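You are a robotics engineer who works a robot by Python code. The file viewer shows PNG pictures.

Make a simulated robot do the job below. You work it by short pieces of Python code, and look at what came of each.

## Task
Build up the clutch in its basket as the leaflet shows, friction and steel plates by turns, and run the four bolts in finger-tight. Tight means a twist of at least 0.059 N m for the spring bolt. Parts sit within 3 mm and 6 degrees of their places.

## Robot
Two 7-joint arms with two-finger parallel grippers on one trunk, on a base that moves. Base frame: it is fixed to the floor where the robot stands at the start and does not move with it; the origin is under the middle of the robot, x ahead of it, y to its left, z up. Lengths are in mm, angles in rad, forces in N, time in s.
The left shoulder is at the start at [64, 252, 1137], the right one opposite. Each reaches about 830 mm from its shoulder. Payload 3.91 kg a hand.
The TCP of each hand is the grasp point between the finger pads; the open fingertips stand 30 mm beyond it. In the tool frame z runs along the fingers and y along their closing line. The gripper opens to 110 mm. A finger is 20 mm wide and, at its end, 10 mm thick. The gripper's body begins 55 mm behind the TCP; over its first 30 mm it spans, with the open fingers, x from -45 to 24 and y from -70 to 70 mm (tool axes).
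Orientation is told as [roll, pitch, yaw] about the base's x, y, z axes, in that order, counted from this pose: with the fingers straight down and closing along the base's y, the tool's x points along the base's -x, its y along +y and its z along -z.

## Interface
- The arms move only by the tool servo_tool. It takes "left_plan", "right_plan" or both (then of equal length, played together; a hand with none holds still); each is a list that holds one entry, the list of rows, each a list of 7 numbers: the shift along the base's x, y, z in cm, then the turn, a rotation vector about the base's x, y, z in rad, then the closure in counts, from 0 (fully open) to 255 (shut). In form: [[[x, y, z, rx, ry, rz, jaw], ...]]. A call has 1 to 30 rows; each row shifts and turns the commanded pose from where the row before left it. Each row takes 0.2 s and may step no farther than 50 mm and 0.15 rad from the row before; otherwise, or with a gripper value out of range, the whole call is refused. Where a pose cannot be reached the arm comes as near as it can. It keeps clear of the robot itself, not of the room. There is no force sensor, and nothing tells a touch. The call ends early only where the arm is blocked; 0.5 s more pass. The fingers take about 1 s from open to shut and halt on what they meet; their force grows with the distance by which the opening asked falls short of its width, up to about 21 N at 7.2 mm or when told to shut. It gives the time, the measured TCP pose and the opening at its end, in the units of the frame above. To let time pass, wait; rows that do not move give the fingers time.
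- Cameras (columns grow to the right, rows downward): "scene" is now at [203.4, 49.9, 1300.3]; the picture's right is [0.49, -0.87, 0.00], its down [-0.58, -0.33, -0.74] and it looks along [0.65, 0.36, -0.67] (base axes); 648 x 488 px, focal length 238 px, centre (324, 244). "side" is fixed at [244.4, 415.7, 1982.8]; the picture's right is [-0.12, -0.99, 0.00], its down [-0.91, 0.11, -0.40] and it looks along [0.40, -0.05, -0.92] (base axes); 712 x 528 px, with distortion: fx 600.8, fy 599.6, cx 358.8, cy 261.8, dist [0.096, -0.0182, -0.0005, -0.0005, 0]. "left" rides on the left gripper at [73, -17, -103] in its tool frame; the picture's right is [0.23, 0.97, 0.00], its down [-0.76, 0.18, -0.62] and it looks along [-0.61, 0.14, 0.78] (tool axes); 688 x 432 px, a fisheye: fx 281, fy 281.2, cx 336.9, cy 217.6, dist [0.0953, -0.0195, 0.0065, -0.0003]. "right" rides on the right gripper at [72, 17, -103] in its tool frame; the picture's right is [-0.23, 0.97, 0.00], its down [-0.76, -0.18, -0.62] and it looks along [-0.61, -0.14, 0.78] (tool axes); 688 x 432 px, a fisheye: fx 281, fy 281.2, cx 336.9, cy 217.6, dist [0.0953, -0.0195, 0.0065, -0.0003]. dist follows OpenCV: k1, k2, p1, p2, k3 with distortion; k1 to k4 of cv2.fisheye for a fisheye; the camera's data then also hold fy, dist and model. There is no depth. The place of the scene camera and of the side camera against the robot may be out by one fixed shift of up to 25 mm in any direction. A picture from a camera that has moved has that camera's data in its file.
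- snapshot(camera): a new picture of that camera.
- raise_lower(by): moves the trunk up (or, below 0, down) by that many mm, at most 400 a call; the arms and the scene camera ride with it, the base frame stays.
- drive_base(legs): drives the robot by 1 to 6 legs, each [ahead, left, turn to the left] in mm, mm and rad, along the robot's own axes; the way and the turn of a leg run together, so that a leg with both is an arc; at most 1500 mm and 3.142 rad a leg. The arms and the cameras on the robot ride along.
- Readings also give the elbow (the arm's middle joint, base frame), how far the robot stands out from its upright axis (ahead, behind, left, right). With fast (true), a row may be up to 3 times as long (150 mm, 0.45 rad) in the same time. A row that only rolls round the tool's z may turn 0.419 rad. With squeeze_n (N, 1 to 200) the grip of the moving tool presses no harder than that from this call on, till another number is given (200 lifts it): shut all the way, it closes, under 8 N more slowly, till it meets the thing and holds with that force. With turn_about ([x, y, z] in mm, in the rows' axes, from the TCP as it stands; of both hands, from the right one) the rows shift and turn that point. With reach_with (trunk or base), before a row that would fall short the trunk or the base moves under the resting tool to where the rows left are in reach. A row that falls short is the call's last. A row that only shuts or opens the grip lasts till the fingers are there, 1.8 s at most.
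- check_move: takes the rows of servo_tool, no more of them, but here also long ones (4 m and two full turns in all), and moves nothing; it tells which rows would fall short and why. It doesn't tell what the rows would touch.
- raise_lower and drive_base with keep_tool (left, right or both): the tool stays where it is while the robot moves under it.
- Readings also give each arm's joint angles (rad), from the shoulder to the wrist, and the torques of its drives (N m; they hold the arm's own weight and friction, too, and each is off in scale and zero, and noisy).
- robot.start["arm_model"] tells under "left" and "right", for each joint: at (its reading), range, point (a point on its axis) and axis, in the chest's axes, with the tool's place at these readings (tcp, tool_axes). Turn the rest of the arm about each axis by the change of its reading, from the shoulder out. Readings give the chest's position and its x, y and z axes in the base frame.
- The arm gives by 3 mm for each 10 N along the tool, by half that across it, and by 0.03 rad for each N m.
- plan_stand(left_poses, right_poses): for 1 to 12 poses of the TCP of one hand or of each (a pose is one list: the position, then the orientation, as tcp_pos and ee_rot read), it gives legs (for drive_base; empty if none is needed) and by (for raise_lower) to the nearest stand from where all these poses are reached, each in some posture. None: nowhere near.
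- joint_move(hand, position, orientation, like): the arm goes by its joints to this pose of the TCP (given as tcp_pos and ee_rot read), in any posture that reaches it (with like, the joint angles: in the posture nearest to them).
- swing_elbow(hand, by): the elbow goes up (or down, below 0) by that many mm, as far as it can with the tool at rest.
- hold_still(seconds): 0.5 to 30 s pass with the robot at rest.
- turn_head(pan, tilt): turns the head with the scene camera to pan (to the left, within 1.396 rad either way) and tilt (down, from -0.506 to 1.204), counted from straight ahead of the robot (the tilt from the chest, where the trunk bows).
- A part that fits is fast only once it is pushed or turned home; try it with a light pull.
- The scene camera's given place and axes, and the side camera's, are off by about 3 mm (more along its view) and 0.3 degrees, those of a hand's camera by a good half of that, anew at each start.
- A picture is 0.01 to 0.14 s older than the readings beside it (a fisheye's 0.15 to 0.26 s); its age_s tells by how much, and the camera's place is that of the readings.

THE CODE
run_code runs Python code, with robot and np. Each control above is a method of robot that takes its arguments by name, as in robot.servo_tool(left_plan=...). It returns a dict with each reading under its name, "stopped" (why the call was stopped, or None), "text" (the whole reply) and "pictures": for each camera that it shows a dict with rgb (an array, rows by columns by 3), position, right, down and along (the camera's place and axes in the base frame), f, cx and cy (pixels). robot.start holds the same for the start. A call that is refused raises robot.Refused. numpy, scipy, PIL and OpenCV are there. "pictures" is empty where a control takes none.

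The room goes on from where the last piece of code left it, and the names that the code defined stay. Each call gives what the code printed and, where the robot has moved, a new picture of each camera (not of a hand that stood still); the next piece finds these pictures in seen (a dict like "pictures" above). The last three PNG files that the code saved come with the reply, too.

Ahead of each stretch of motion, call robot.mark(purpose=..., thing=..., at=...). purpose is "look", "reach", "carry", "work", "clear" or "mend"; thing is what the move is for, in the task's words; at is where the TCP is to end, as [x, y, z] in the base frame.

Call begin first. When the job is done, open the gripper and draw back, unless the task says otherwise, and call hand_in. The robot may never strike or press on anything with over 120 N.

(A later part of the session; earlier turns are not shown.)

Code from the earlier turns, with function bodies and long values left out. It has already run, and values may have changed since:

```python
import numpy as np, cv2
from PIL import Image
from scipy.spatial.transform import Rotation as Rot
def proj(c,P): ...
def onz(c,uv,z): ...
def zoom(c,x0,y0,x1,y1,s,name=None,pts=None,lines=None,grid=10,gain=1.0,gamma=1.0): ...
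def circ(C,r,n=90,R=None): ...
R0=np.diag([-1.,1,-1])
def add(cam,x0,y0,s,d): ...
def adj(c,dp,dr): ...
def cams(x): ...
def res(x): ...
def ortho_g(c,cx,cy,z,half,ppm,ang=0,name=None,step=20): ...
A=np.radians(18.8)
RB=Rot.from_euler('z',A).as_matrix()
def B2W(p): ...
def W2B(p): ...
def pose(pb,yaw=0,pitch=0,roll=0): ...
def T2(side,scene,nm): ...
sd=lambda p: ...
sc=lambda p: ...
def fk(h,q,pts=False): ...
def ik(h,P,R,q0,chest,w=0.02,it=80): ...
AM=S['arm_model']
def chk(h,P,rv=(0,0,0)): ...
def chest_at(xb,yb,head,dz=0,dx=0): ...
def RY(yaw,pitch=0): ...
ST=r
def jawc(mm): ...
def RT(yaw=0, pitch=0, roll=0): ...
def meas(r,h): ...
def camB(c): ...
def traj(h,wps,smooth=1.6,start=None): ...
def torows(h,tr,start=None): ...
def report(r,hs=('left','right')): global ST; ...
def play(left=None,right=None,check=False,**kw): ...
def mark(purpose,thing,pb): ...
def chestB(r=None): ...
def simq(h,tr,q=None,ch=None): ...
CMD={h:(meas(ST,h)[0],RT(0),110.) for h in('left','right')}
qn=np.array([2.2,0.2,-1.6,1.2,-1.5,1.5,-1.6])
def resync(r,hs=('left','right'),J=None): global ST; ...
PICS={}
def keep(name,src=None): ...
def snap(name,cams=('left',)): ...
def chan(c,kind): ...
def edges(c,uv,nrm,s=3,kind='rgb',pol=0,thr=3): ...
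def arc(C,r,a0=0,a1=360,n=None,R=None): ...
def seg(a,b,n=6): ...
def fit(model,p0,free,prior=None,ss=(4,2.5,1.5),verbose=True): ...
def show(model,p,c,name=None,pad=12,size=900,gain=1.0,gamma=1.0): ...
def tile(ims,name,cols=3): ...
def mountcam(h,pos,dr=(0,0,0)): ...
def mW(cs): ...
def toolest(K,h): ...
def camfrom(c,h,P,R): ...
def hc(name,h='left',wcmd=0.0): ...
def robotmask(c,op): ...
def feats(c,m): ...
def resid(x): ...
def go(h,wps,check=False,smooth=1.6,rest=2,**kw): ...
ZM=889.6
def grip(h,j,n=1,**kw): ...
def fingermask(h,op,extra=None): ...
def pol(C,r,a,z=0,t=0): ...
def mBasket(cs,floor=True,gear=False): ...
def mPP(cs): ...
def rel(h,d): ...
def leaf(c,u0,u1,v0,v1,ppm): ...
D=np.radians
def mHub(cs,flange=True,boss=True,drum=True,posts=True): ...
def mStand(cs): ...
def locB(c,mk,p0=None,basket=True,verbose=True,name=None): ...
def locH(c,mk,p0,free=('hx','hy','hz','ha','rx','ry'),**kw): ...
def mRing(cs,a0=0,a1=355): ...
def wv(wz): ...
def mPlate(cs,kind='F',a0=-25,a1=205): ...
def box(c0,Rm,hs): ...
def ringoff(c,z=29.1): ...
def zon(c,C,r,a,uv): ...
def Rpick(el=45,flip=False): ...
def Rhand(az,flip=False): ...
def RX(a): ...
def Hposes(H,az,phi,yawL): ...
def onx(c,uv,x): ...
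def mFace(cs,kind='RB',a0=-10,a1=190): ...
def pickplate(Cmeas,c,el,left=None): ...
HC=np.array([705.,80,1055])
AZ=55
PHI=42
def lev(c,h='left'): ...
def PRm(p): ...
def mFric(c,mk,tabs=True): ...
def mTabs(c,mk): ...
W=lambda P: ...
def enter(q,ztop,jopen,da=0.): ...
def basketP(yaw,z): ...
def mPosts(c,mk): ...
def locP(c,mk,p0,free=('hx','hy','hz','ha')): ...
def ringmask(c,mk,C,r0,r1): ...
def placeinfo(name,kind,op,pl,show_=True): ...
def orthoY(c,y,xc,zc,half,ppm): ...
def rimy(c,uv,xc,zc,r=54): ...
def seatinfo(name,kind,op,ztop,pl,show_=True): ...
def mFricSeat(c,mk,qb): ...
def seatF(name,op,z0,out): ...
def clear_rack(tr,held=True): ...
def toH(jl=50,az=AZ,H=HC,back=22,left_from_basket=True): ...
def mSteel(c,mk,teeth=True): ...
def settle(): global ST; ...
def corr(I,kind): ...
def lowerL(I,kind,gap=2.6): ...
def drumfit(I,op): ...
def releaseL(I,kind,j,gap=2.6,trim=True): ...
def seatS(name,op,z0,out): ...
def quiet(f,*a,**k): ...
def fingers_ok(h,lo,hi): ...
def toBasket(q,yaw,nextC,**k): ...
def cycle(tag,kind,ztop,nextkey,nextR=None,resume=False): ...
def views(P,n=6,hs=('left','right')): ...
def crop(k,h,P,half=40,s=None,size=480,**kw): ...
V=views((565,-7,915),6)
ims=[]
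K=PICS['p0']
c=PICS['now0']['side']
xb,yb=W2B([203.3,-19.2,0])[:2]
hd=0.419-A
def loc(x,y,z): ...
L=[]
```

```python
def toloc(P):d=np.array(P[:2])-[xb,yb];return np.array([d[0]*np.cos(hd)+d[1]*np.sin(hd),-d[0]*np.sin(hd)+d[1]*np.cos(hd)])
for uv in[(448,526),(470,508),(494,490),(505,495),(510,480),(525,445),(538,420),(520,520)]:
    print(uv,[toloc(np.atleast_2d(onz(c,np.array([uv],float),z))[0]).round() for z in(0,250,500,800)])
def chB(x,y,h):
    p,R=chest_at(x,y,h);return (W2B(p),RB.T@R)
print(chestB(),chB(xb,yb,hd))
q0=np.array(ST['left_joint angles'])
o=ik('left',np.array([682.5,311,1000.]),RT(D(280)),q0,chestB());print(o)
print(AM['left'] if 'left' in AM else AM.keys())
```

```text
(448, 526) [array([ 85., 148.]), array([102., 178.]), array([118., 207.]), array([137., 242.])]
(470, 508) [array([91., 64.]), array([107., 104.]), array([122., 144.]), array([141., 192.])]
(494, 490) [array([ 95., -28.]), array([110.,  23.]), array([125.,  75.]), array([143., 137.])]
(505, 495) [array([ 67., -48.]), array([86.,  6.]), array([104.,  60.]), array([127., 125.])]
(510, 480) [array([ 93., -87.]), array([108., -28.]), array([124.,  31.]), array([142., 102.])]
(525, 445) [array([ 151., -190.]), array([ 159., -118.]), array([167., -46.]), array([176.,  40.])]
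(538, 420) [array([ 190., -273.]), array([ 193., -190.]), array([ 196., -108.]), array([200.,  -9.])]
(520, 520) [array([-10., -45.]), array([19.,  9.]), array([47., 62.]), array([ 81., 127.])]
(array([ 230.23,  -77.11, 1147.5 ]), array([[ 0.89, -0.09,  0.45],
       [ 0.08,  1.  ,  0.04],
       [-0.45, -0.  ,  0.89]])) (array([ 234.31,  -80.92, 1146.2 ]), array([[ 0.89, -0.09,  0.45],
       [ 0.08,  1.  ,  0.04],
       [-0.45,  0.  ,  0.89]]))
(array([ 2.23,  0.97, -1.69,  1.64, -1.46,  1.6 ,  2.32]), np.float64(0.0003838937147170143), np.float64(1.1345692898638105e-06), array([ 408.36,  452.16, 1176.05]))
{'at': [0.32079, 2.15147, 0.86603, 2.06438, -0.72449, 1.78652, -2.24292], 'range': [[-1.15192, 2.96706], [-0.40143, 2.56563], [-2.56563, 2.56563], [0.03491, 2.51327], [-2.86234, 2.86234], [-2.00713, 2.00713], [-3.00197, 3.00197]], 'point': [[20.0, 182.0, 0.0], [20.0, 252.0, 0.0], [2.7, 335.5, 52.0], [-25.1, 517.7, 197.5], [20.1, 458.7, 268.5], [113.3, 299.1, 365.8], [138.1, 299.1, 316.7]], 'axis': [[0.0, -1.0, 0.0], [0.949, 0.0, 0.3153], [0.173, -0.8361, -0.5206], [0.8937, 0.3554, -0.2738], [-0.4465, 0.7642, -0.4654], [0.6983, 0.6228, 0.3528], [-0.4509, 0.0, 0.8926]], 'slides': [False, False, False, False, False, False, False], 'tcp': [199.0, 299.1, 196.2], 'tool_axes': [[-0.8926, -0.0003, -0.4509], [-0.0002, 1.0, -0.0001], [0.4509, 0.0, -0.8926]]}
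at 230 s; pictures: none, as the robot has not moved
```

```python
T={'pusher':(565,-7,950),'pp':(707.5,107.5,925),'postF':(704,298,1005),'postL':(696,332,1060),'s1':(780,19,930),'s2':(776,-258,930),'s3':(738,-307,930),'s4':(880,-311,930),'s4h':(880,-311,1000),'b1':(565,-112,940),'b1h':(565,-112,1040),'b4':(565,-278,940),'b4h':(565,-278,1020)}
lo,hi=np.array(AM['left']['range']).T
for st in[(xb,yb,hd),(215,-190,-.15),(220,-280,-.15),(215,-260,-.25),(210,-230,-.35)]:
    ch=chB(*st);sh=ch[0]+ch[1]@[20,252,0];print('stand',np.round(st,2),'shoulder',sh.round())
    for k,P in T.items():
        q,e,er,el=ik('left',np.array(P,float),RT(D(120)),np.array(qn,float),ch)
        print('   %-7s d %3.0f err %5.1f'%(k,np.hypot(P[0]-sh[0],P[1]-sh[1]),e),q.round(2),el.round())
```

```text
stand [186.27 -83.69   0.09] shoulder [ 229.  172. 1137.]
   pusher  d 380 err   0.0 [ 2.17  0.39 -1.7   2.06 -1.5   1.44  0.53] [ 536.  298. 1176.]
   pp      d 483 err   0.0 [ 2.1   0.55 -1.72  1.63 -1.53  1.45 -0.06] [ 514.  345. 1151.]
   postF   d 491 err   0.0 [ 2.23  0.92 -1.68  1.57 -1.45  1.61 -0.48] [ 429.  437. 1178.]
   postL   d 494 err   0.0 [ 2.33  0.96 -1.66  1.52 -1.41  1.73 -0.57] [ 413.  444. 1197.]
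   s1      d 572 err   0.0 [ 2.08  0.18 -1.7   1.14 -1.49  1.48 -0.19] [ 558.  232. 1146.]
   s2      d 695 err 243.6 [ 2.   -0.37 -1.58  0.06 -1.58  1.54 -0.33] [ 540.   51. 1127.]
   s3      d 699 err 301.1 [ 2.   -0.37 -1.56  0.06 -1.6   1.55 -0.4 ] [ 540.   51. 1127.]
   s4      d 810 err 264.6 [ 2.02 -0.22 -1.65  0.46 -1.49  1.49 -0.09] [ 556.  100. 1130.]
   s4h     d 810 err 255.8 [ 2.14 -0.22 -1.61  0.46 -1.43  1.56 -0.1 ] [ 554.  101. 1169.]
   b1      d 440 err   0.0 [ 2.15  0.07 -1.7   1.82 -1.49  1.43  0.61] [ 561.  194. 1171.]
   b1h     d 440 err   0.0 [ 2.34  0.08 -1.58  1.78 -1.27  1.52  0.56] [ 547.  196. 1236.]
   b4      d 561 err  38.7 [ 2.09 -0.37 -1.64  1.21 -1.49  1.5   0.51] [ 540.   51. 1151.]
   b4h     d 561 err  37.0 [ 2.31 -0.37 -1.59  1.18 -1.3   1.54  0.48] [ 530.   50. 1215.]
stand [ 215.   -190.     -0.15] shoulder [ 318.   48. 1137.]
   pusher  d 253 err  12.0 [ 2.06  1.1  -1.59  2.48 -1.56  1.57  0.53] [ 536.  300. 1141.]
   pp      d 394 err   0.0 [ 1.98  1.25 -1.57  2.01 -1.61  1.53 -0.14] [ 495.  331. 1129.]
   postF   d 460 err   0.0 [ 1.94  1.53 -1.29  1.72 -1.55  1.74 -0.71] [ 409.  369. 1141.]
   postL   d 473 err   0.0 [ 2.03  1.53 -1.23  1.61 -1.56  1.91 -0.82] [ 407.  369. 1147.]
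   s1      d 463 err   0.0 [ 2.08  0.9  -1.68  1.72 -1.56  1.49 -0.08] [ 581.  254. 1144.]
   s2      d 551 err   0.0 [ 2.09  0.16 -1.71  1.27 -1.49  1.47  0.2 ] [ 651.   22. 1150.]
   s3      d 550 err   0.0 [ 2.09  0.05 -1.7   1.27 -1.48  1.46  0.32] [ 646.  -14. 1151.]
   s4      d 667 err  26.4 [ 2.01 -0.37 -1.63  0.06 -1.52  1.54 -0.45] [ 591. -144. 1127.]
   s4h     d 667 err  27.1 [ 2.13 -0.37 -1.62  0.06 -1.47  1.64 -0.44] [ 590. -144. 1163.]
   b1      d 294 err   0.0 [ 2.17  0.68 -1.73  2.38 -1.56  1.44  0.8 ] [ 619.  190. 1168.]
   b1h     d 294 err   0.0 [ 2.37  0.69 -1.57  2.33 -1.24  1.55  0.74] [ 604.  194. 1227.]
   b4      d 409 err   0.0 [ 2.16  0.14 -1.7   1.95 -1.5   1.42  0.9 ] [ 648.   16. 1174.]
   b4h     d 409 err   0.0 [ 2.32  0.15 -1.61  1.92 -1.31  1.48  0.86] [ 638.   21. 1229.]
stand [ 220.   -280.     -0.15] shoulder [ 323.  -42. 1137.]
   pusher  d 245 err  20.7 [ 1.88  1.47 -1.4   2.48 -1.56  1.59  0.18] [ 434.  273. 1133.]
   pp      d 413 err   0.0 [ 1.86  1.43 -1.44  1.93 -1.61  1.53 -0.4 ] [ 445.  269. 1128.]
   postF   d 511 err   0.0 [ 1.88  1.57 -1.24  1.47 -1.59  1.74 -1.  ] [ 400.  283. 1142.]
   postL   d 529 err   0.0 [ 2.02  1.54 -1.19  1.33 -1.66  1.92 -1.12] [ 410.  280. 1147.]
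   s1      d 461 err   0.0 [ 2.04  1.1  -1.63  1.73 -1.58  1.52 -0.27] [ 540.  212. 1136.]
   s2      d 502 err   0.0 [ 2.1   0.43 -1.72  1.54 -1.51  1.45  0.2 ] [ 650.   22. 1153.]
   s3      d 493 err   0.0 [ 2.11  0.33 -1.72  1.58 -1.51  1.45  0.35] [ 655.  -12. 1156.]
   s4      d 619 err   0.0 [ 2.05  0.05 -1.69  0.73 -1.47  1.5  -0.22] [ 651. -105. 1138.]
   s4h     d 619 err   0.0 [ 2.16  0.04 -1.67  0.71 -1.42  1.61 -0.23] [ 648. -108. 1175.]
   b1      d 252 err  13.4 [ 2.05  1.04 -1.62  2.48 -1.59  1.54  0.59] [ 556.  197. 1139.]
   b1h     d 252 err   0.0 [ 2.34  1.02 -1.51  2.47 -1.23  1.64  0.57] [ 551.  195. 1197.]
   b4      d 338 err   0.0 [ 2.17  0.41 -1.72  2.22 -1.53  1.43  0.9 ] [ 650.   16. 1173.]
   b4h     d 338 err   0.0 [ 2.34  0.43 -1.61  2.19 -1.3   1.48  0.86] [ 638.   21. 1228.]
stand [ 215.   -260.     -0.25] shoulder [ 341.  -34. 1137.]
   pusher  d 226 err  41.5 [ 1.81  1.58 -1.33  2.48 -1.56  1.58  0.24] [ 450.  282. 1138.]
   pp      d 393 err   0.0 [ 1.76  1.57 -1.36  2.01 -1.6   1.51 -0.35] [ 453.  281. 1135.]
   postF   d 492 err   0.0 [ 1.6   1.76 -1.05  1.57 -1.49  1.66 -0.96] [ 397.  294. 1166.]
   postL   d 510 err   0.0 [ 1.49  1.76 -0.81  1.43 -1.5   1.81 -1.08] [ 399.  293. 1176.]
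   s1      d 442 err   0.0 [ 2.    1.23 -1.58  1.81 -1.59  1.53 -0.21] [ 551.  226. 1132.]
   s2      d 490 err   0.0 [ 2.11  0.53 -1.72  1.6  -1.51  1.45  0.26] [ 669.   29. 1154.]
   s3      d 482 err   0.0 [ 2.11  0.42 -1.72  1.63 -1.51  1.45  0.41] [ 673.   -7. 1156.]
   s4      d 606 err   0.0 [ 2.06  0.19 -1.69  0.86 -1.48  1.49 -0.13] [ 671.  -85. 1141.]
   s4h     d 606 err   0.0 [ 2.17  0.18 -1.67  0.84 -1.42  1.6  -0.14] [ 668.  -87. 1177.]
   b1      d 237 err  29.3 [ 2.03  1.1  -1.6   2.48 -1.6   1.56  0.68] [ 582.  197. 1135.]
   b1h     d 237 err   9.7 [ 2.29  1.08 -1.44  2.48 -1.21  1.68  0.67] [ 581.  193. 1187.]
   b4      d 332 err   0.0 [ 2.17  0.47 -1.72  2.25 -1.54  1.43  0.97] [ 670.    9. 1173.]
   b4h     d 332 err   0.0 [ 2.34  0.48 -1.61  2.22 -1.3   1.49  0.93] [ 659.   16. 1227.]
stand [ 210.   -230.     -0.35] shoulder [ 358.  -17. 1137.]
   pusher  d 207 err  62.1 [ 1.75  1.65 -1.28  2.48 -1.55  1.55  0.34] [ 476.  295. 1145.]
   pp      d 371 err   0.0 [ 1.68  1.68 -1.31  2.1  -1.59  1.47 -0.28] [ 467.  298. 1148.]
   postF   d 468 err   0.0 [ 1.43  1.96 -1.04  1.68 -1.36  1.51 -0.92] [ 396.  307. 1208.]
   postL   d 486 err   0.0 [ 1.23  2.05 -0.85  1.55 -1.23  1.55 -1.07] [ 389.  296. 1247.]
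   s1      d 424 err   0.0 [ 1.95  1.33 -1.52  1.89 -1.6   1.54 -0.14] [ 567.  243. 1129.]
   s2      d 482 err   0.0 [ 2.11  0.6  -1.73  1.63 -1.52  1.45  0.33] [ 687.   36. 1154.]
   s3      d 478 err   0.0 [ 2.11  0.48 -1.72  1.65 -1.51  1.45  0.47] [ 691.   -4. 1156.]
   s4      d 599 err   0.0 [ 2.07  0.28 -1.7   0.93 -1.48  1.49 -0.05] [ 688.  -71. 1142.]
   s4h     d 599 err   0.0 [ 2.17  0.27 -1.68  0.91 -1.42  1.59 -0.07] [ 685.  -72. 1178.]
   b1      d 228 err  39.7 [ 2.02  1.13 -1.59  2.48 -1.6   1.56  0.79] [ 616.  195. 1134.]
   b1h     d 228 err  18.6 [ 2.29  1.1  -1.42  2.48 -1.2   1.68  0.78] [ 615.  190. 1186.]
   b4      d 333 err   0.0 [ 2.17  0.49 -1.72  2.24 -1.54  1.43  1.04] [ 690.    1. 1172.]
   b4h     d 333 err   0.0 [ 2.34  0.5  -1.62  2.21 -1.3   1.49  1.  ] [ 679.    8. 1227.]
at 230 s; pictures: none, as the robot has not moved
```

```python
nextR=[dict(p=[635,-400,1090],R=RT(0.2),j=100,v=40)]
P,R,J=CMD['right'];(pr_,Rr),(pl_,Rl)=Hposes(HC,AZ,PHI,AZ+180)
t=traj('right',[dict(j=20,t=1.5),dict(p=pr_-32*Rr[:,2],v=18,j=22)]+nextR,1.4,start=(pr_,Rr,0.))
o=simq('right',t);print(len(t));print(np.round(o[::3],2))
cycle('f5','F',958.4,None,nextR=nextR)
```

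```text
16
[[   2.22    0.35   -1.57    2.06   -2.3     1.07   -0.81    0.      0.    594.93 -384.34 1197.99]
 [   2.25    0.41   -1.54    2.14   -2.24    1.1    -0.82    0.      0.    588.97 -403.34 1207.78]
 [   2.34    0.71   -1.53    2.22   -1.78    1.08   -1.26    0.      0.    547.81 -494.58 1221.58]
 [   2.38    0.95   -1.52    2.19   -1.41    1.28   -1.76    0.      0.    497.58 -560.64 1213.2 ]
 [   2.4     1.12   -1.54    2.09   -1.27    1.6    -2.15    0.      0.    456.04 -597.81 1200.68]
 [   2.41    1.22   -1.57    2.     -1.3     1.84   -2.43    0.      0.    431.74 -614.7  1191.4 ]]
rack clearance 1000000000.0 14 13
n 190 med|r| 0.10 x=-2.22(0.03) y=-0.24(0.03) z=-50.76(0.09) a=22.29(0.04) rx=-0.51(0.12) ry=0.26(0.11)
n 183 med|r| 0.14 x=-0.14(0.03) y=-0.02(0.03) z=-27.41(0.08) a=22.47(0.04) rx=-0.38(0.11) ry=-0.39(0.09)
rack clearance 1000000000.0 15 16
offset [1.37 0.11] angle 0.25 gap 12.2
offset [ 0.26 -0.4 ] angle -0.19 gap 2.5 db [ 0.25 -0.67] dh [ 0.27 -0.13]
openings 60.4 100.4 clock 247.6
n 105 med|r| 0.18 x=681.57(0.03) y=310.21(0.03) zt=967.42(0.08) sa=12.65(0.07)
n 182 med|r| 0.18 x=681.73(0.03) y=310.96(0.03) z=958.05(0.08) a=12.90(0.03)
plate top z 958.0 off 0.2 0.8
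at 248 s; pictures: scene, right, left, side, f5_h.png, f5.png
```

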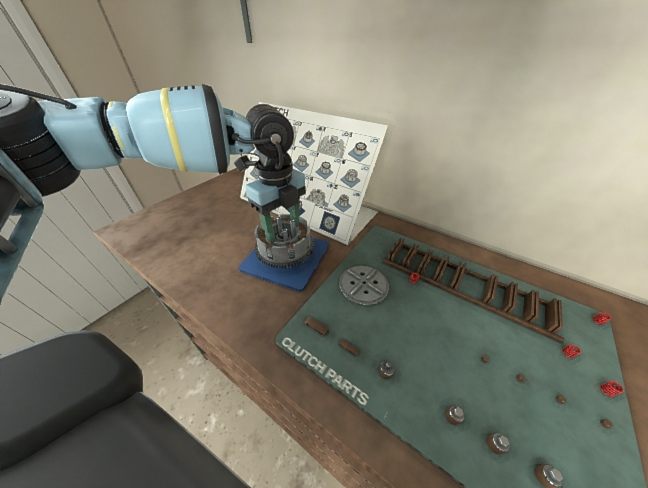

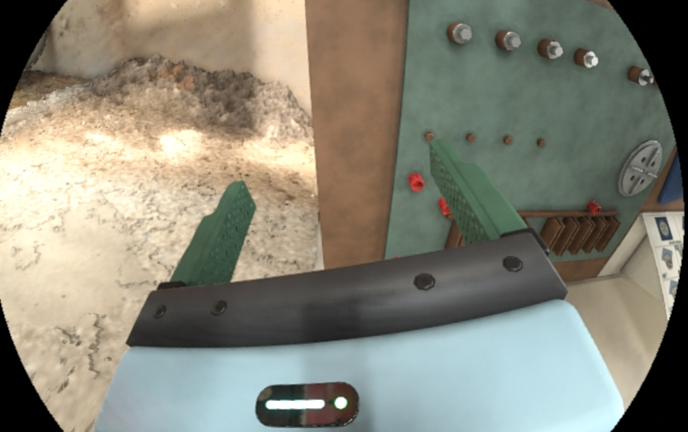

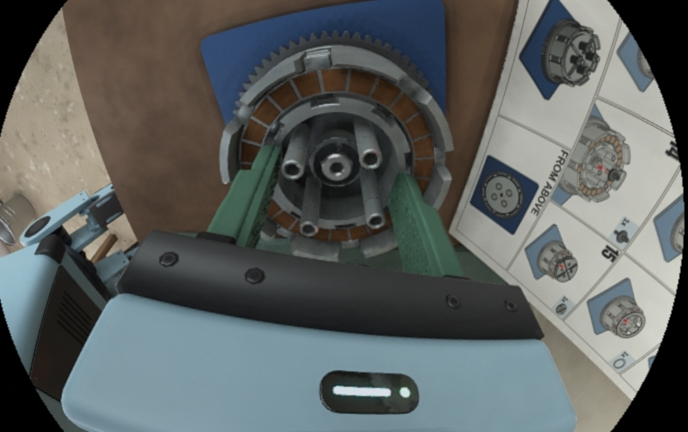

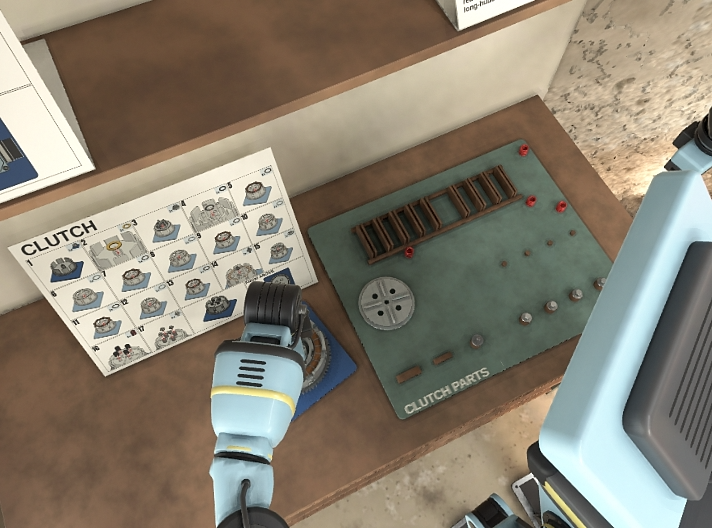

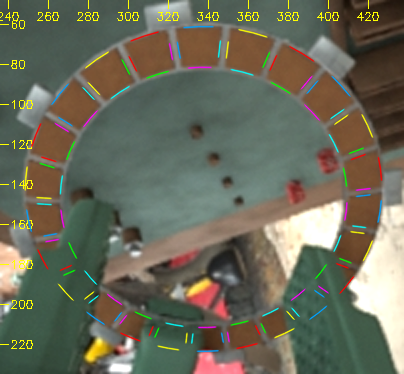

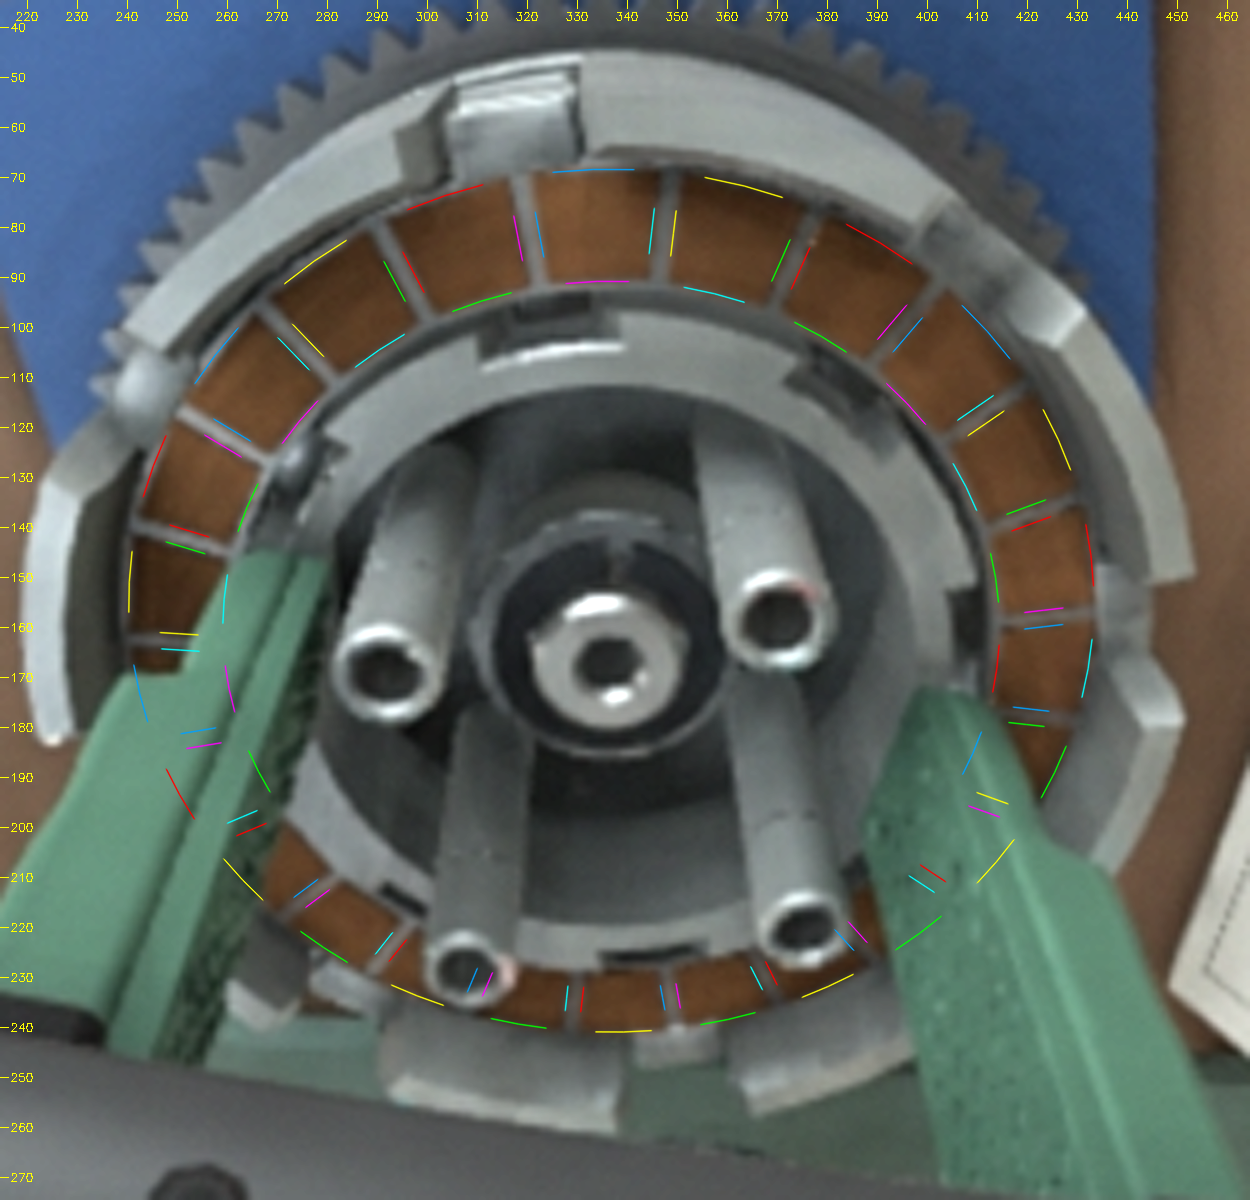

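```python
P,R,J=CMD['left']
w=[dict(p=P+[0,0,12],v=10),dict(p=[P[0],P[1],1034],v=24),dict(p=[640,215,1048],R=RT(D(252)),j=44,v=42),dict(p=[570,10,1012],R=RT(D(235)),j=24,v=42),dict(p=[565,-7,980],v=18)]
t=traj('left',w);o=simq('left',t);print(len(t));print(np.round(o[::3],2))
assert o[:,7].max()<1
mark('reach','pusher',[565,-7,948])
play(left=t+[t[-1]]*2);settle();snap('u1',('left','right','scene','side'))
tile([crop('u1','left',(565,-7,915),32,size=900,gain=1.3)],'u1.png')
```

```text
14
[[   2.38    0.94   -1.93    1.64   -1.37    1.48    1.97    0.      0.    408.79  446.51 1206.39]
 [   2.41    0.93   -1.84    1.7    -1.34    1.58    2.01    0.      0.    408.88  443.73 1216.85]
 [   2.42    0.8    -1.78    1.94   -1.3     1.54    2.21    0.      0.    438.56  415.82 1230.73]
 [   2.37    0.54   -1.74    2.04   -1.3     1.45    2.39    0.      0.    493.75  347.22 1238.33]
 [   2.32    0.37   -1.76    2.03   -1.37    1.38    2.49    0.      0.    523.15  297.05 1226.8 ]]
left tcp [563.88  -4.35 981.6 ] err [-1.12  2.65  1.6 ] roterr [-4. -2. -5.] open 24.4 
   q [ 2.42  0.35 -1.85  2.05 -1.31  1.29  2.48] tau [16.32 -0.57  7.44 -1.74  0.07  0.1  -0.03] elbow [ 518.  289. 1247.]
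["left joints allow a turn about the tool's z of: [5.411, -0.873]"]
at 252 s; pictures: scene, left, side, u1.png
```

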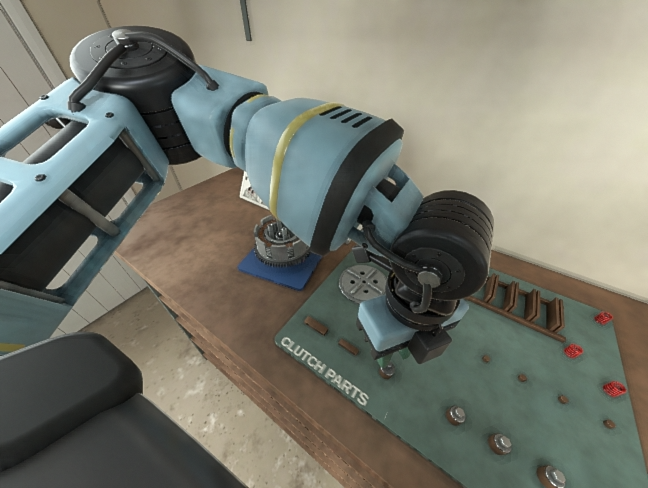

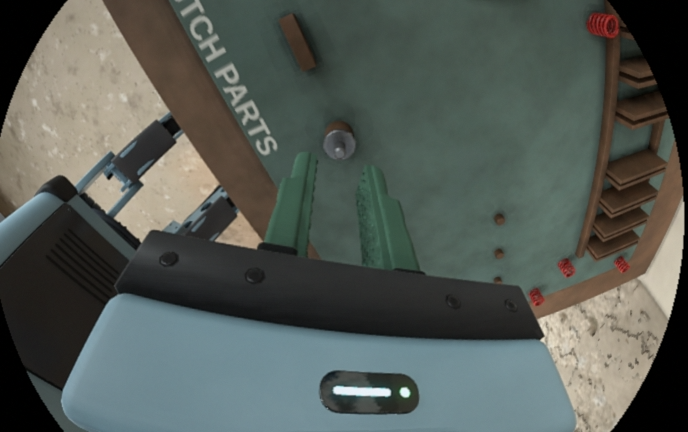

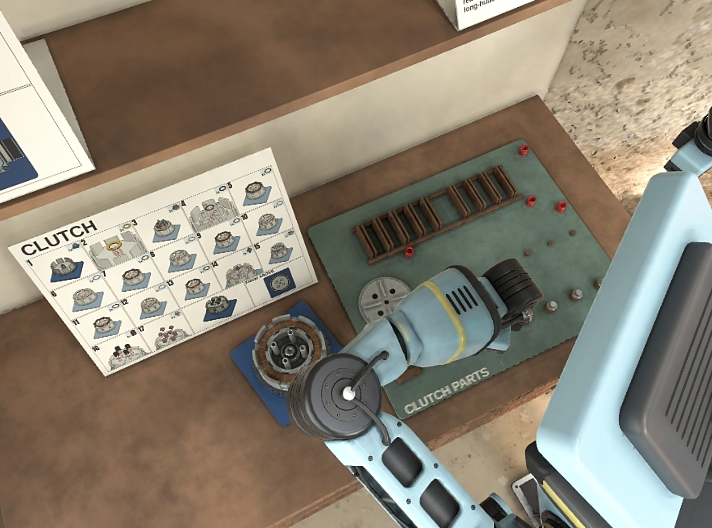

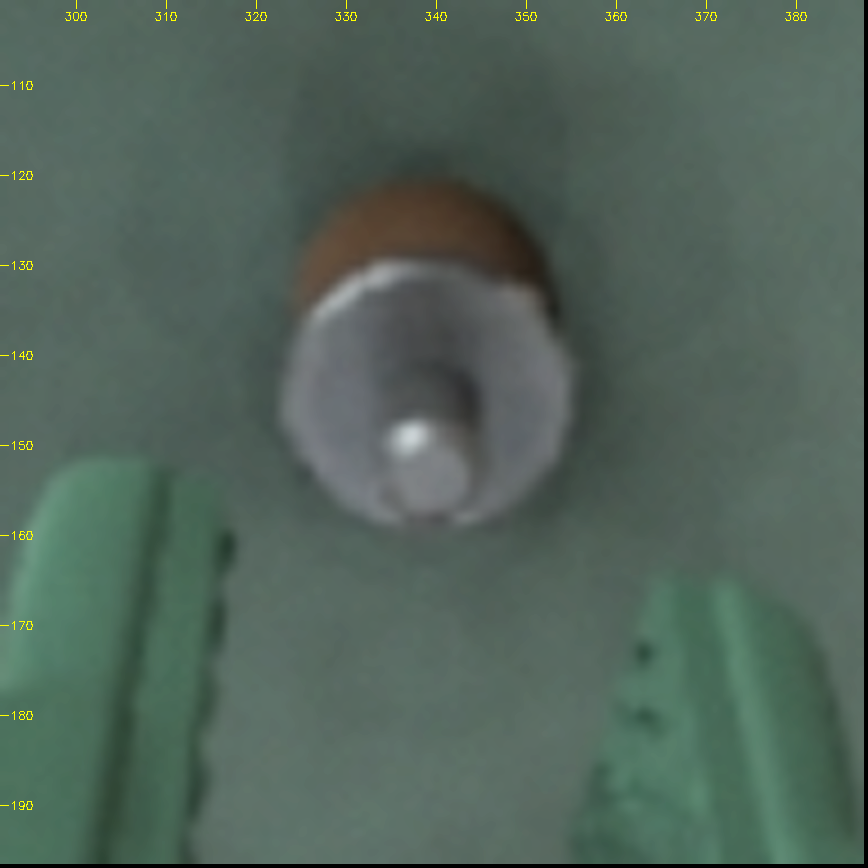

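```python
def viewang(c,C):return np.degrees(np.arctan2(c['position'][1]-C[1],c['position'][0]-C[0]))
def mPush(cs,holder=True,tip=True):
    def m(p):
        L=[]
        for i,(c,mk,C0) in enumerate(cs):
            d=np.array([p.get('dx%d'%i,0),p.get('dy%d'%i,0),p.get('dz%d'%i,0)]);C=np.array([p['x'],p['y'],0])+d;v=viewang(c,C0)
            if holder:L.append((c,arc(C+[0,0,ZM],p['rh'],v-75,v+75,14),dict(mask=mk,thr=2,kind='RG')))
            L.append((c,arc(C+[0,0,p['zf']],p['rf'],v+95,v+155,8),dict(mask=mk,thr=2)))
            L.append((c,arc(C+[0,0,p['zf']],p['rf'],v-155,v-95,8),dict(mask=mk,thr=2)))
            L.append((c,arc(C+[0,0,p['zf']-p['tf']],p['rf'],v-70,v+70,14),dict(mask=mk,thr=2)))
        return L
    return m
c=hc('u1');mk=fingermask('left',ST['left_opening'])
print('base',onz(c,np.array([[338.3,120.3]]),ZM),'flange L/R',onz(c,np.array([[322.6,145],[355.5,143]]),912))
p=dict(x=565,y=-7,rh=11,rf=11,zf=912,tf=2.5)
m=mPush([(c,mk,(565,-7))]);p=fit(m,p,['x','y','rh','rf','zf'],ss=(4,2.5,1.5))
L=[proj(c,cv) for _,cv,_ in m(p)]+[proj(c,circ([p['x'],p['y'],p['zf']+h],4)) for h in(0,12,15)]
a=zoom(c,310,110,370,170,10,lines=L,gain=1.3)
ims=[a]
for k in('w1','f5d'):
    cc=hc(k);L=[proj(cc,circ([p['x'],p['y'],z],r)) for z,r in((ZM,p['rh']),(p['zf'],p['rf']),(p['zf']+12,4),(p['zf']+15,4))]
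    ims.append(crop(k,'left',(565,-7,910),30,size=600,gain=1.3,lines=L))
tile(ims,'u1f.png');print(c['tcp'],CMD['left'][0])
```

```text
base [567.81   3.69 889.6 ] flange L/R [[554.65  -0.95 912.  ]
 [575.22  -7.75 912.  ]]
n 44 med|r| 0.17 x=564.08(0.12) y=-6.39(0.28) rh=10.41(0.22) rf=10.52(0.06) zf=909.29(0.69)
[563.27  -4.36 981.12] [565.  -7. 980.]
at 252 s; pictures: u1f.png
```

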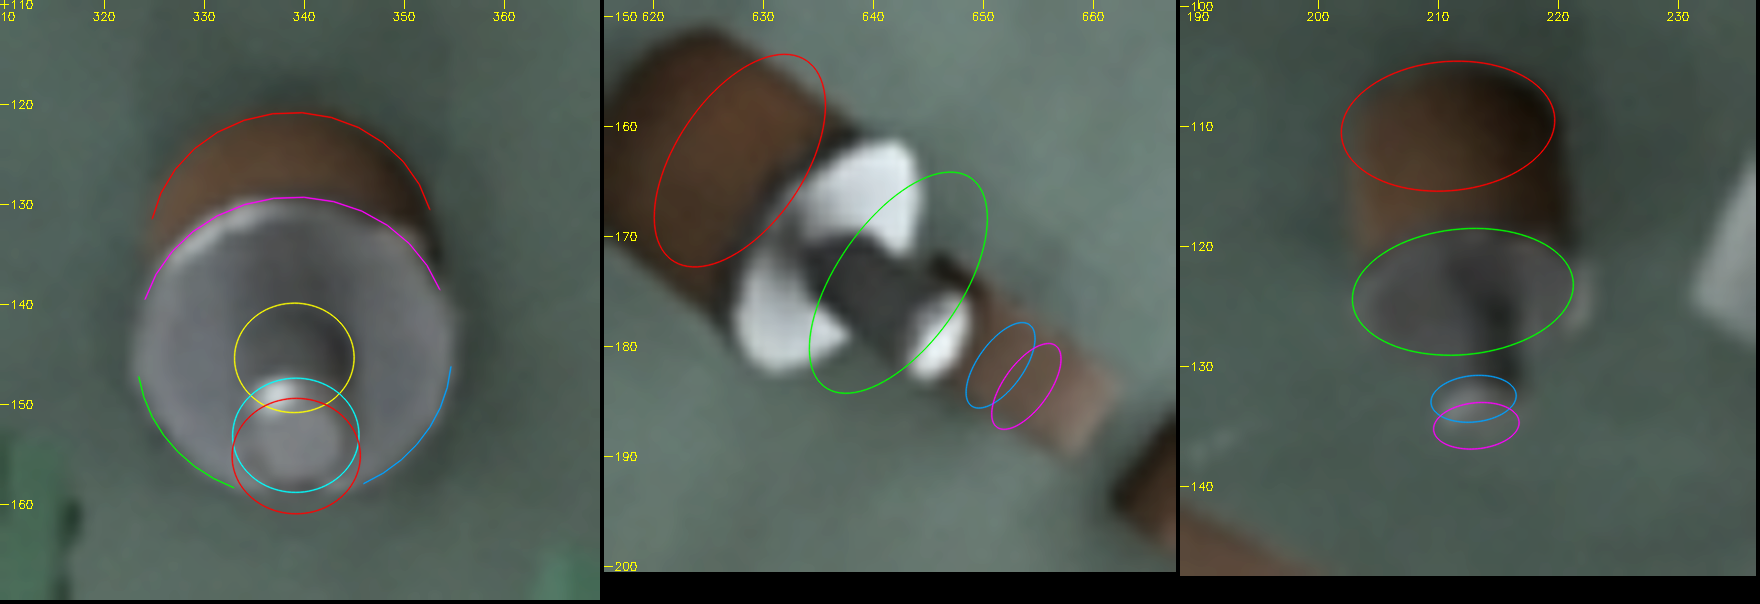

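```python
print(meas(ST,'left')[0])
PU=dict(p)
P,R,J=CMD['left']
t=traj('left',[dict(p=[564.3,-6.8,960],v=12,j=20),dict(p=[564.3,-6.8,943],v=8)],1.2)
play(left=t+[t[-1]]*2);settle();snap('u2')
c=hc('u2');mk=fingermask('left',ST['left_opening'])
m=mPush([(c,mk,(565,-7))]);q=fit(m,PU,['x','y','zf','rf'],ss=(4,2.5,1.5))
print(c['tcp'],CMD['left'][0],'in tool',R0@c['toolR'].T@(np.array([q['x'],q['y'],q['zf']])-c['tcp']))
L=[proj(c,cv) for _,cv,_ in m(q)]+[proj(c,circ([q['x'],q['y'],q['zf']+h],3.75)) for h in(0,12)]
zoom(c,295,115,385,200,10,'u2.png',lines=L,gain=1.3)
```

```text
[563.85  -4.45 981.6 ]
left tcp [563.75  -4.73 943.9 ] err [-0.55  2.07  0.9 ] roterr [-1. -2. -5.] open 19.3 
   q [ 2.35  0.34 -1.9   2.06 -1.4   1.24  2.51] tau [16.99  0.48  7.22 -1.05 -0.03 -0.01  0.02] elbow [ 526.  287. 1229.]
["left joints allow a turn about the tool's z of: [5.411, -0.524]"]
n 27 med|r| 0.22 x=565.10(0.09) y=-7.20(0.09) zf=909.83(0.22) rf=10.24(0.07)
[562.93  -5.02 943.47] [564.3  -6.8 943. ] in tool [  0.52   2.94 -33.65]
at 254 s; pictures: scene, left, side, u2.png
```

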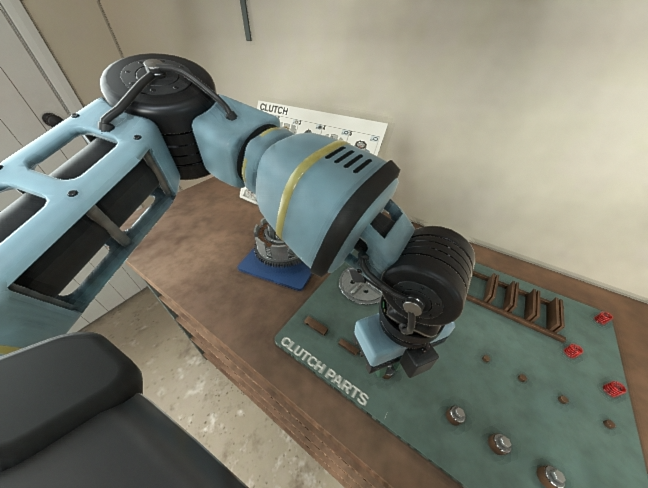

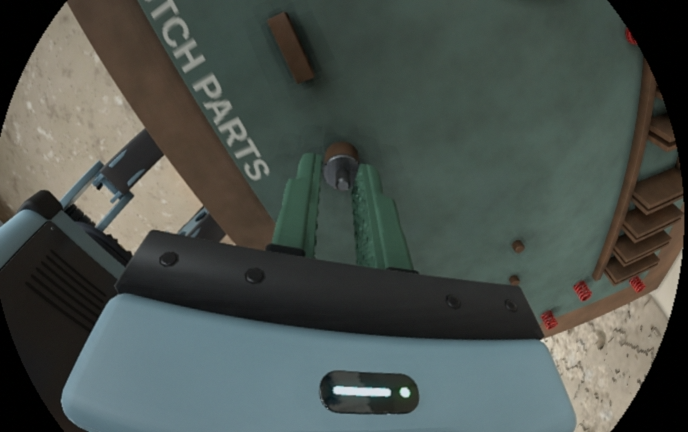

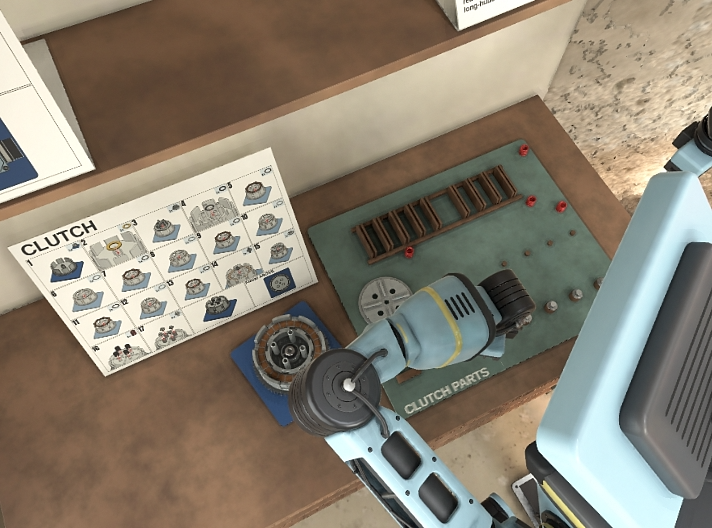

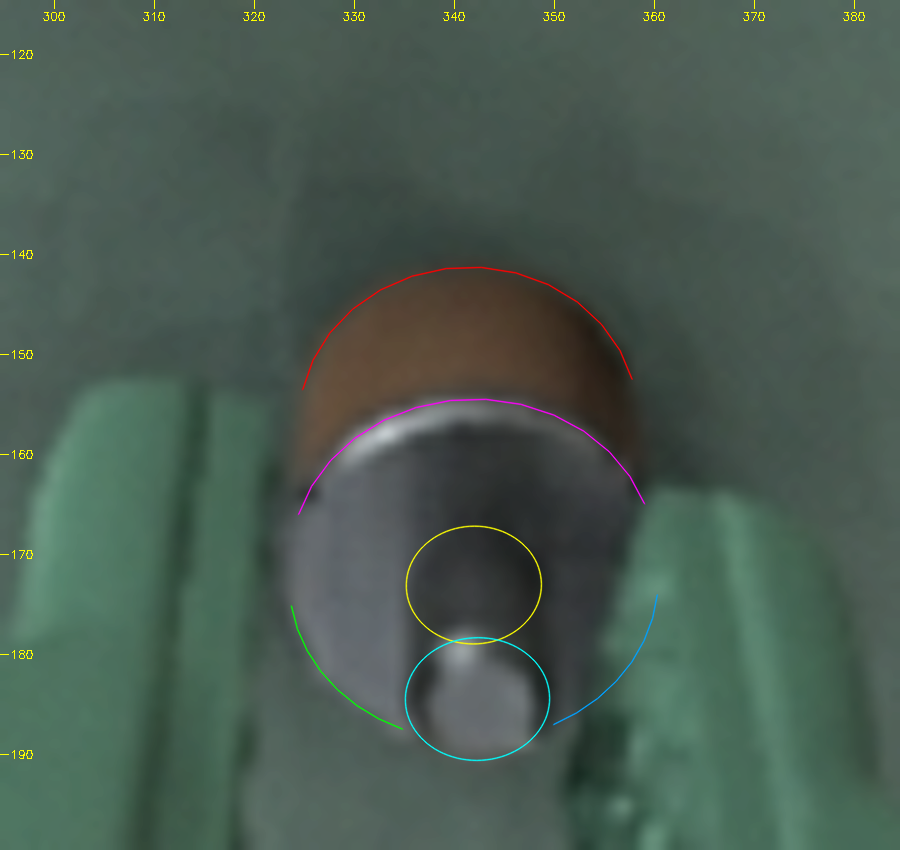

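```python
def intool(c,P):return R0@c['toolR'].T@(np.array(P,float)-c['tcp'])
P,R,J=CMD['left'];d=np.array([q['x'],q['y']])-c['tcp'][:2]
Pn=P+[d[0],d[1],-1.8]
play(left=[(Pn,R,15.)]*3);settle();snap('u3')
c=hc('u3');mk=fingermask('left',ST['left_opening'])
m=mPush([(c,mk,(565,-7))]);q=fit(m,q,['x','y','zf'],ss=(4,2.5,1.5))
e=intool(c,[q['x'],q['y'],q['zf']]);print(e)
if abs(e[1])<0.8 and abs(e[0])<1.5:
    play(left=[(Pn,R,0.)]);settle();snap('u4');print(ST['left_opening'])
    c=hc('u4');mk=fingermask('left',ST['left_opening'])
    m=mPush([(c,mk,(565,-7))]);q=fit(m,q,['x','y','zf'],ss=(4,2.5,1.5));print(intool(c,[q['x'],q['y'],q['zf']]))
L=[proj(c,cv) for _,cv,_ in m(q)]+[proj(c,circ([q['x'],q['y'],q['zf']+h],3.75)) for h in(0,12)]
zoom(c,295,115,385,200,10,'u3.png',lines=L,gain=1.3)
```

```text
left tcp [565.16  -6.79 941.1 ] err [-1.31  2.18 -0.1 ] roterr [-3. -0. -5.] open 15.2 
   q [ 2.35  0.33 -1.9   2.04 -1.4   1.24  2.5 ] tau [17.32 -0.3   7.66 -1.    0.02  0.09 -0.01] elbow [ 529.  285. 1228.]
["left joints allow a turn about the tool's z of: [5.411, -0.524]"]
n 17 med|r| 0.12 x=564.75(0.10) y=-7.43(0.08) zf=913.01(0.24)
[  0.38  -0.12 -28.62]
left tcp [565.04  -6.86 941.2 ] err [-1.43  2.12 -0.  ] roterr [-1. -2. -5.] open 6.8 
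   q [ 2.35  0.33 -1.9   2.05 -1.4   1.24  2.5 ] tau [17.27  0.49  7.9  -1.02  0.02  0.1  -0.05] elbow [ 529.  286. 1228.]
["left joints allow a turn about the tool's z of: [5.411, -0.524]"]
6.8
n 13 med|r| 0.16 x=564.63(0.10) y=-7.36(0.09) zf=912.80(0.41)
[  0.4   -0.26 -28.82]
at 256 s; pictures: scene, left, side, u3.png
```

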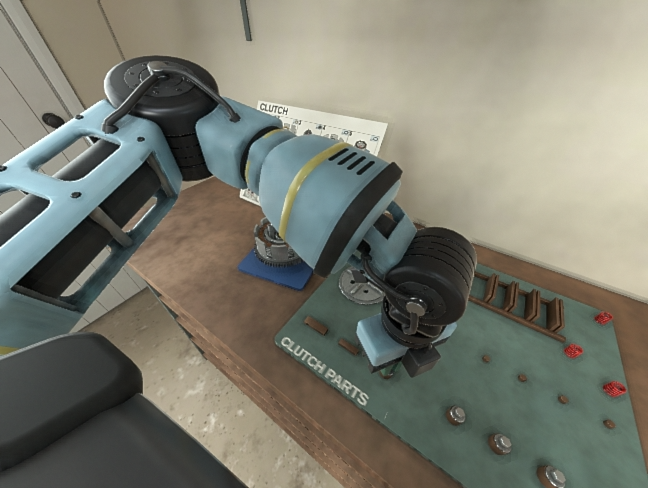

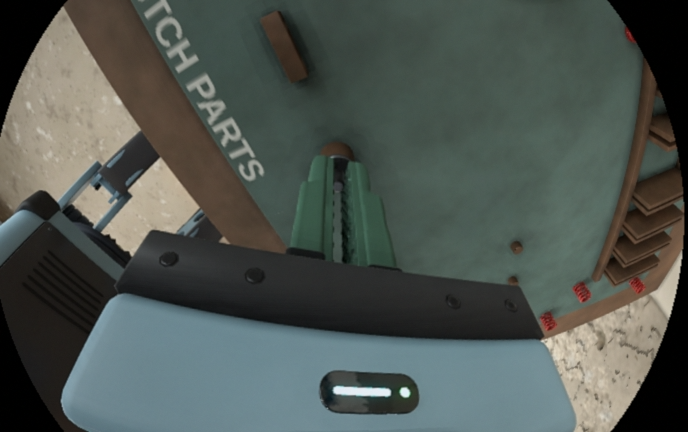

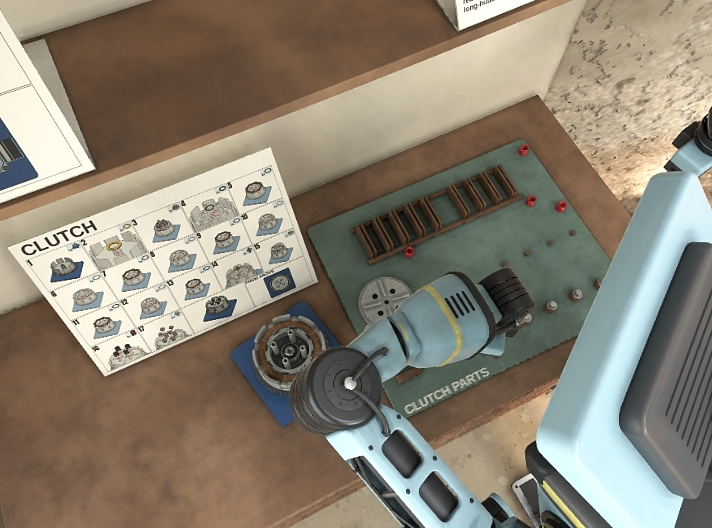

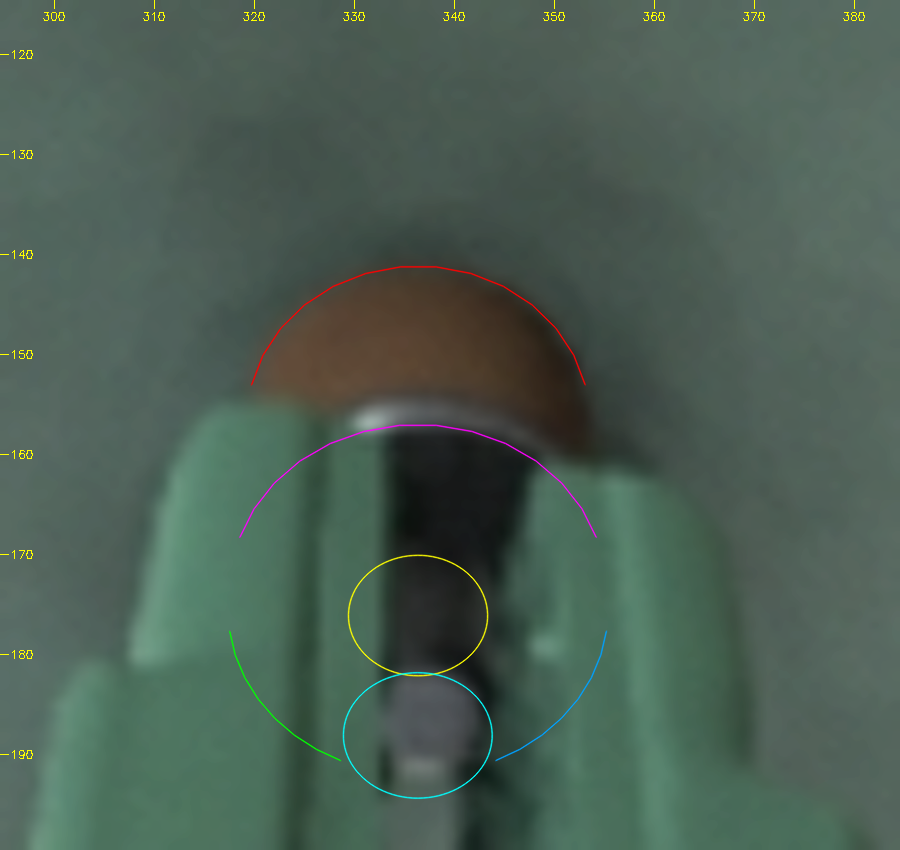

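```python
P,R,J=CMD['left'];yaw=282.8
Pb=basketP(yaw,1017)-Rot.from_euler('z',D(yaw)).apply([.45-.3,-.1-1.6,0])
w=[dict(p=P+[0,0,10],v=7),dict(p=P+[0,0,32],v=14),dict(p=[590,70,1045],R=RT(D(245)),v=38),dict(p=[672,280,1058],R=RT(D(279)),v=42),dict(p=Pb+[0,0,30],R=RT(D(yaw)),v=22),dict(p=Pb,v=12)]
t=traj('left',w);o=simq('left',t);print(len(t),o[:,7].max(),o[:,6].max());print(np.array([x[0] for x in t]).round())
mark('carry','pusher',basketP(yaw,990))
play(left=t+[t[-1]]*2);settle();snap('u5')
c=hc('u5');zoom(c,255,85,425,235,7,'u5.png',gain=1.3);print(ST['left_opening'])
```

```text
17 0.0004736412535349953 2.5010144310071007
[[ 566.   -9.  944.]
 [ 566.   -9.  950.]
 [ 566.   -9.  962.]
 [ 569.   -0.  979.]
 [ 576.   23. 1003.]
 [ 584.   51. 1027.]
 [ 595.   83. 1043.]
 [ 610.  120. 1048.]
 [ 625.  159. 1051.]
 [ 640.  198. 1053.]
 [ 655.  237. 1055.]
 [ 669.  272. 1056.]
 [ 679.  297. 1052.]
 [ 684.  308. 1043.]
 [ 684.  310. 1031.]
 [ 684.  310. 1021.]
 [ 684.  310. 1017.]]
left tcp [ 683.25  311.85 1017.7 ] err [-1.18  1.59  0.7 ] roterr [-2. -3. -3.] open 6.8 
   q [ 2.5   0.94 -2.    1.64 -1.31  1.5   2.33] tau [17.18 -4.49  8.15 -1.89  0.05  0.17 -0.06] elbow [ 404.  447. 1221.]
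["left joints allow a turn about the tool's z of: [5.236, -0.698]"]
6.8
at 260 s; pictures: scene, left, side, u5.png
```

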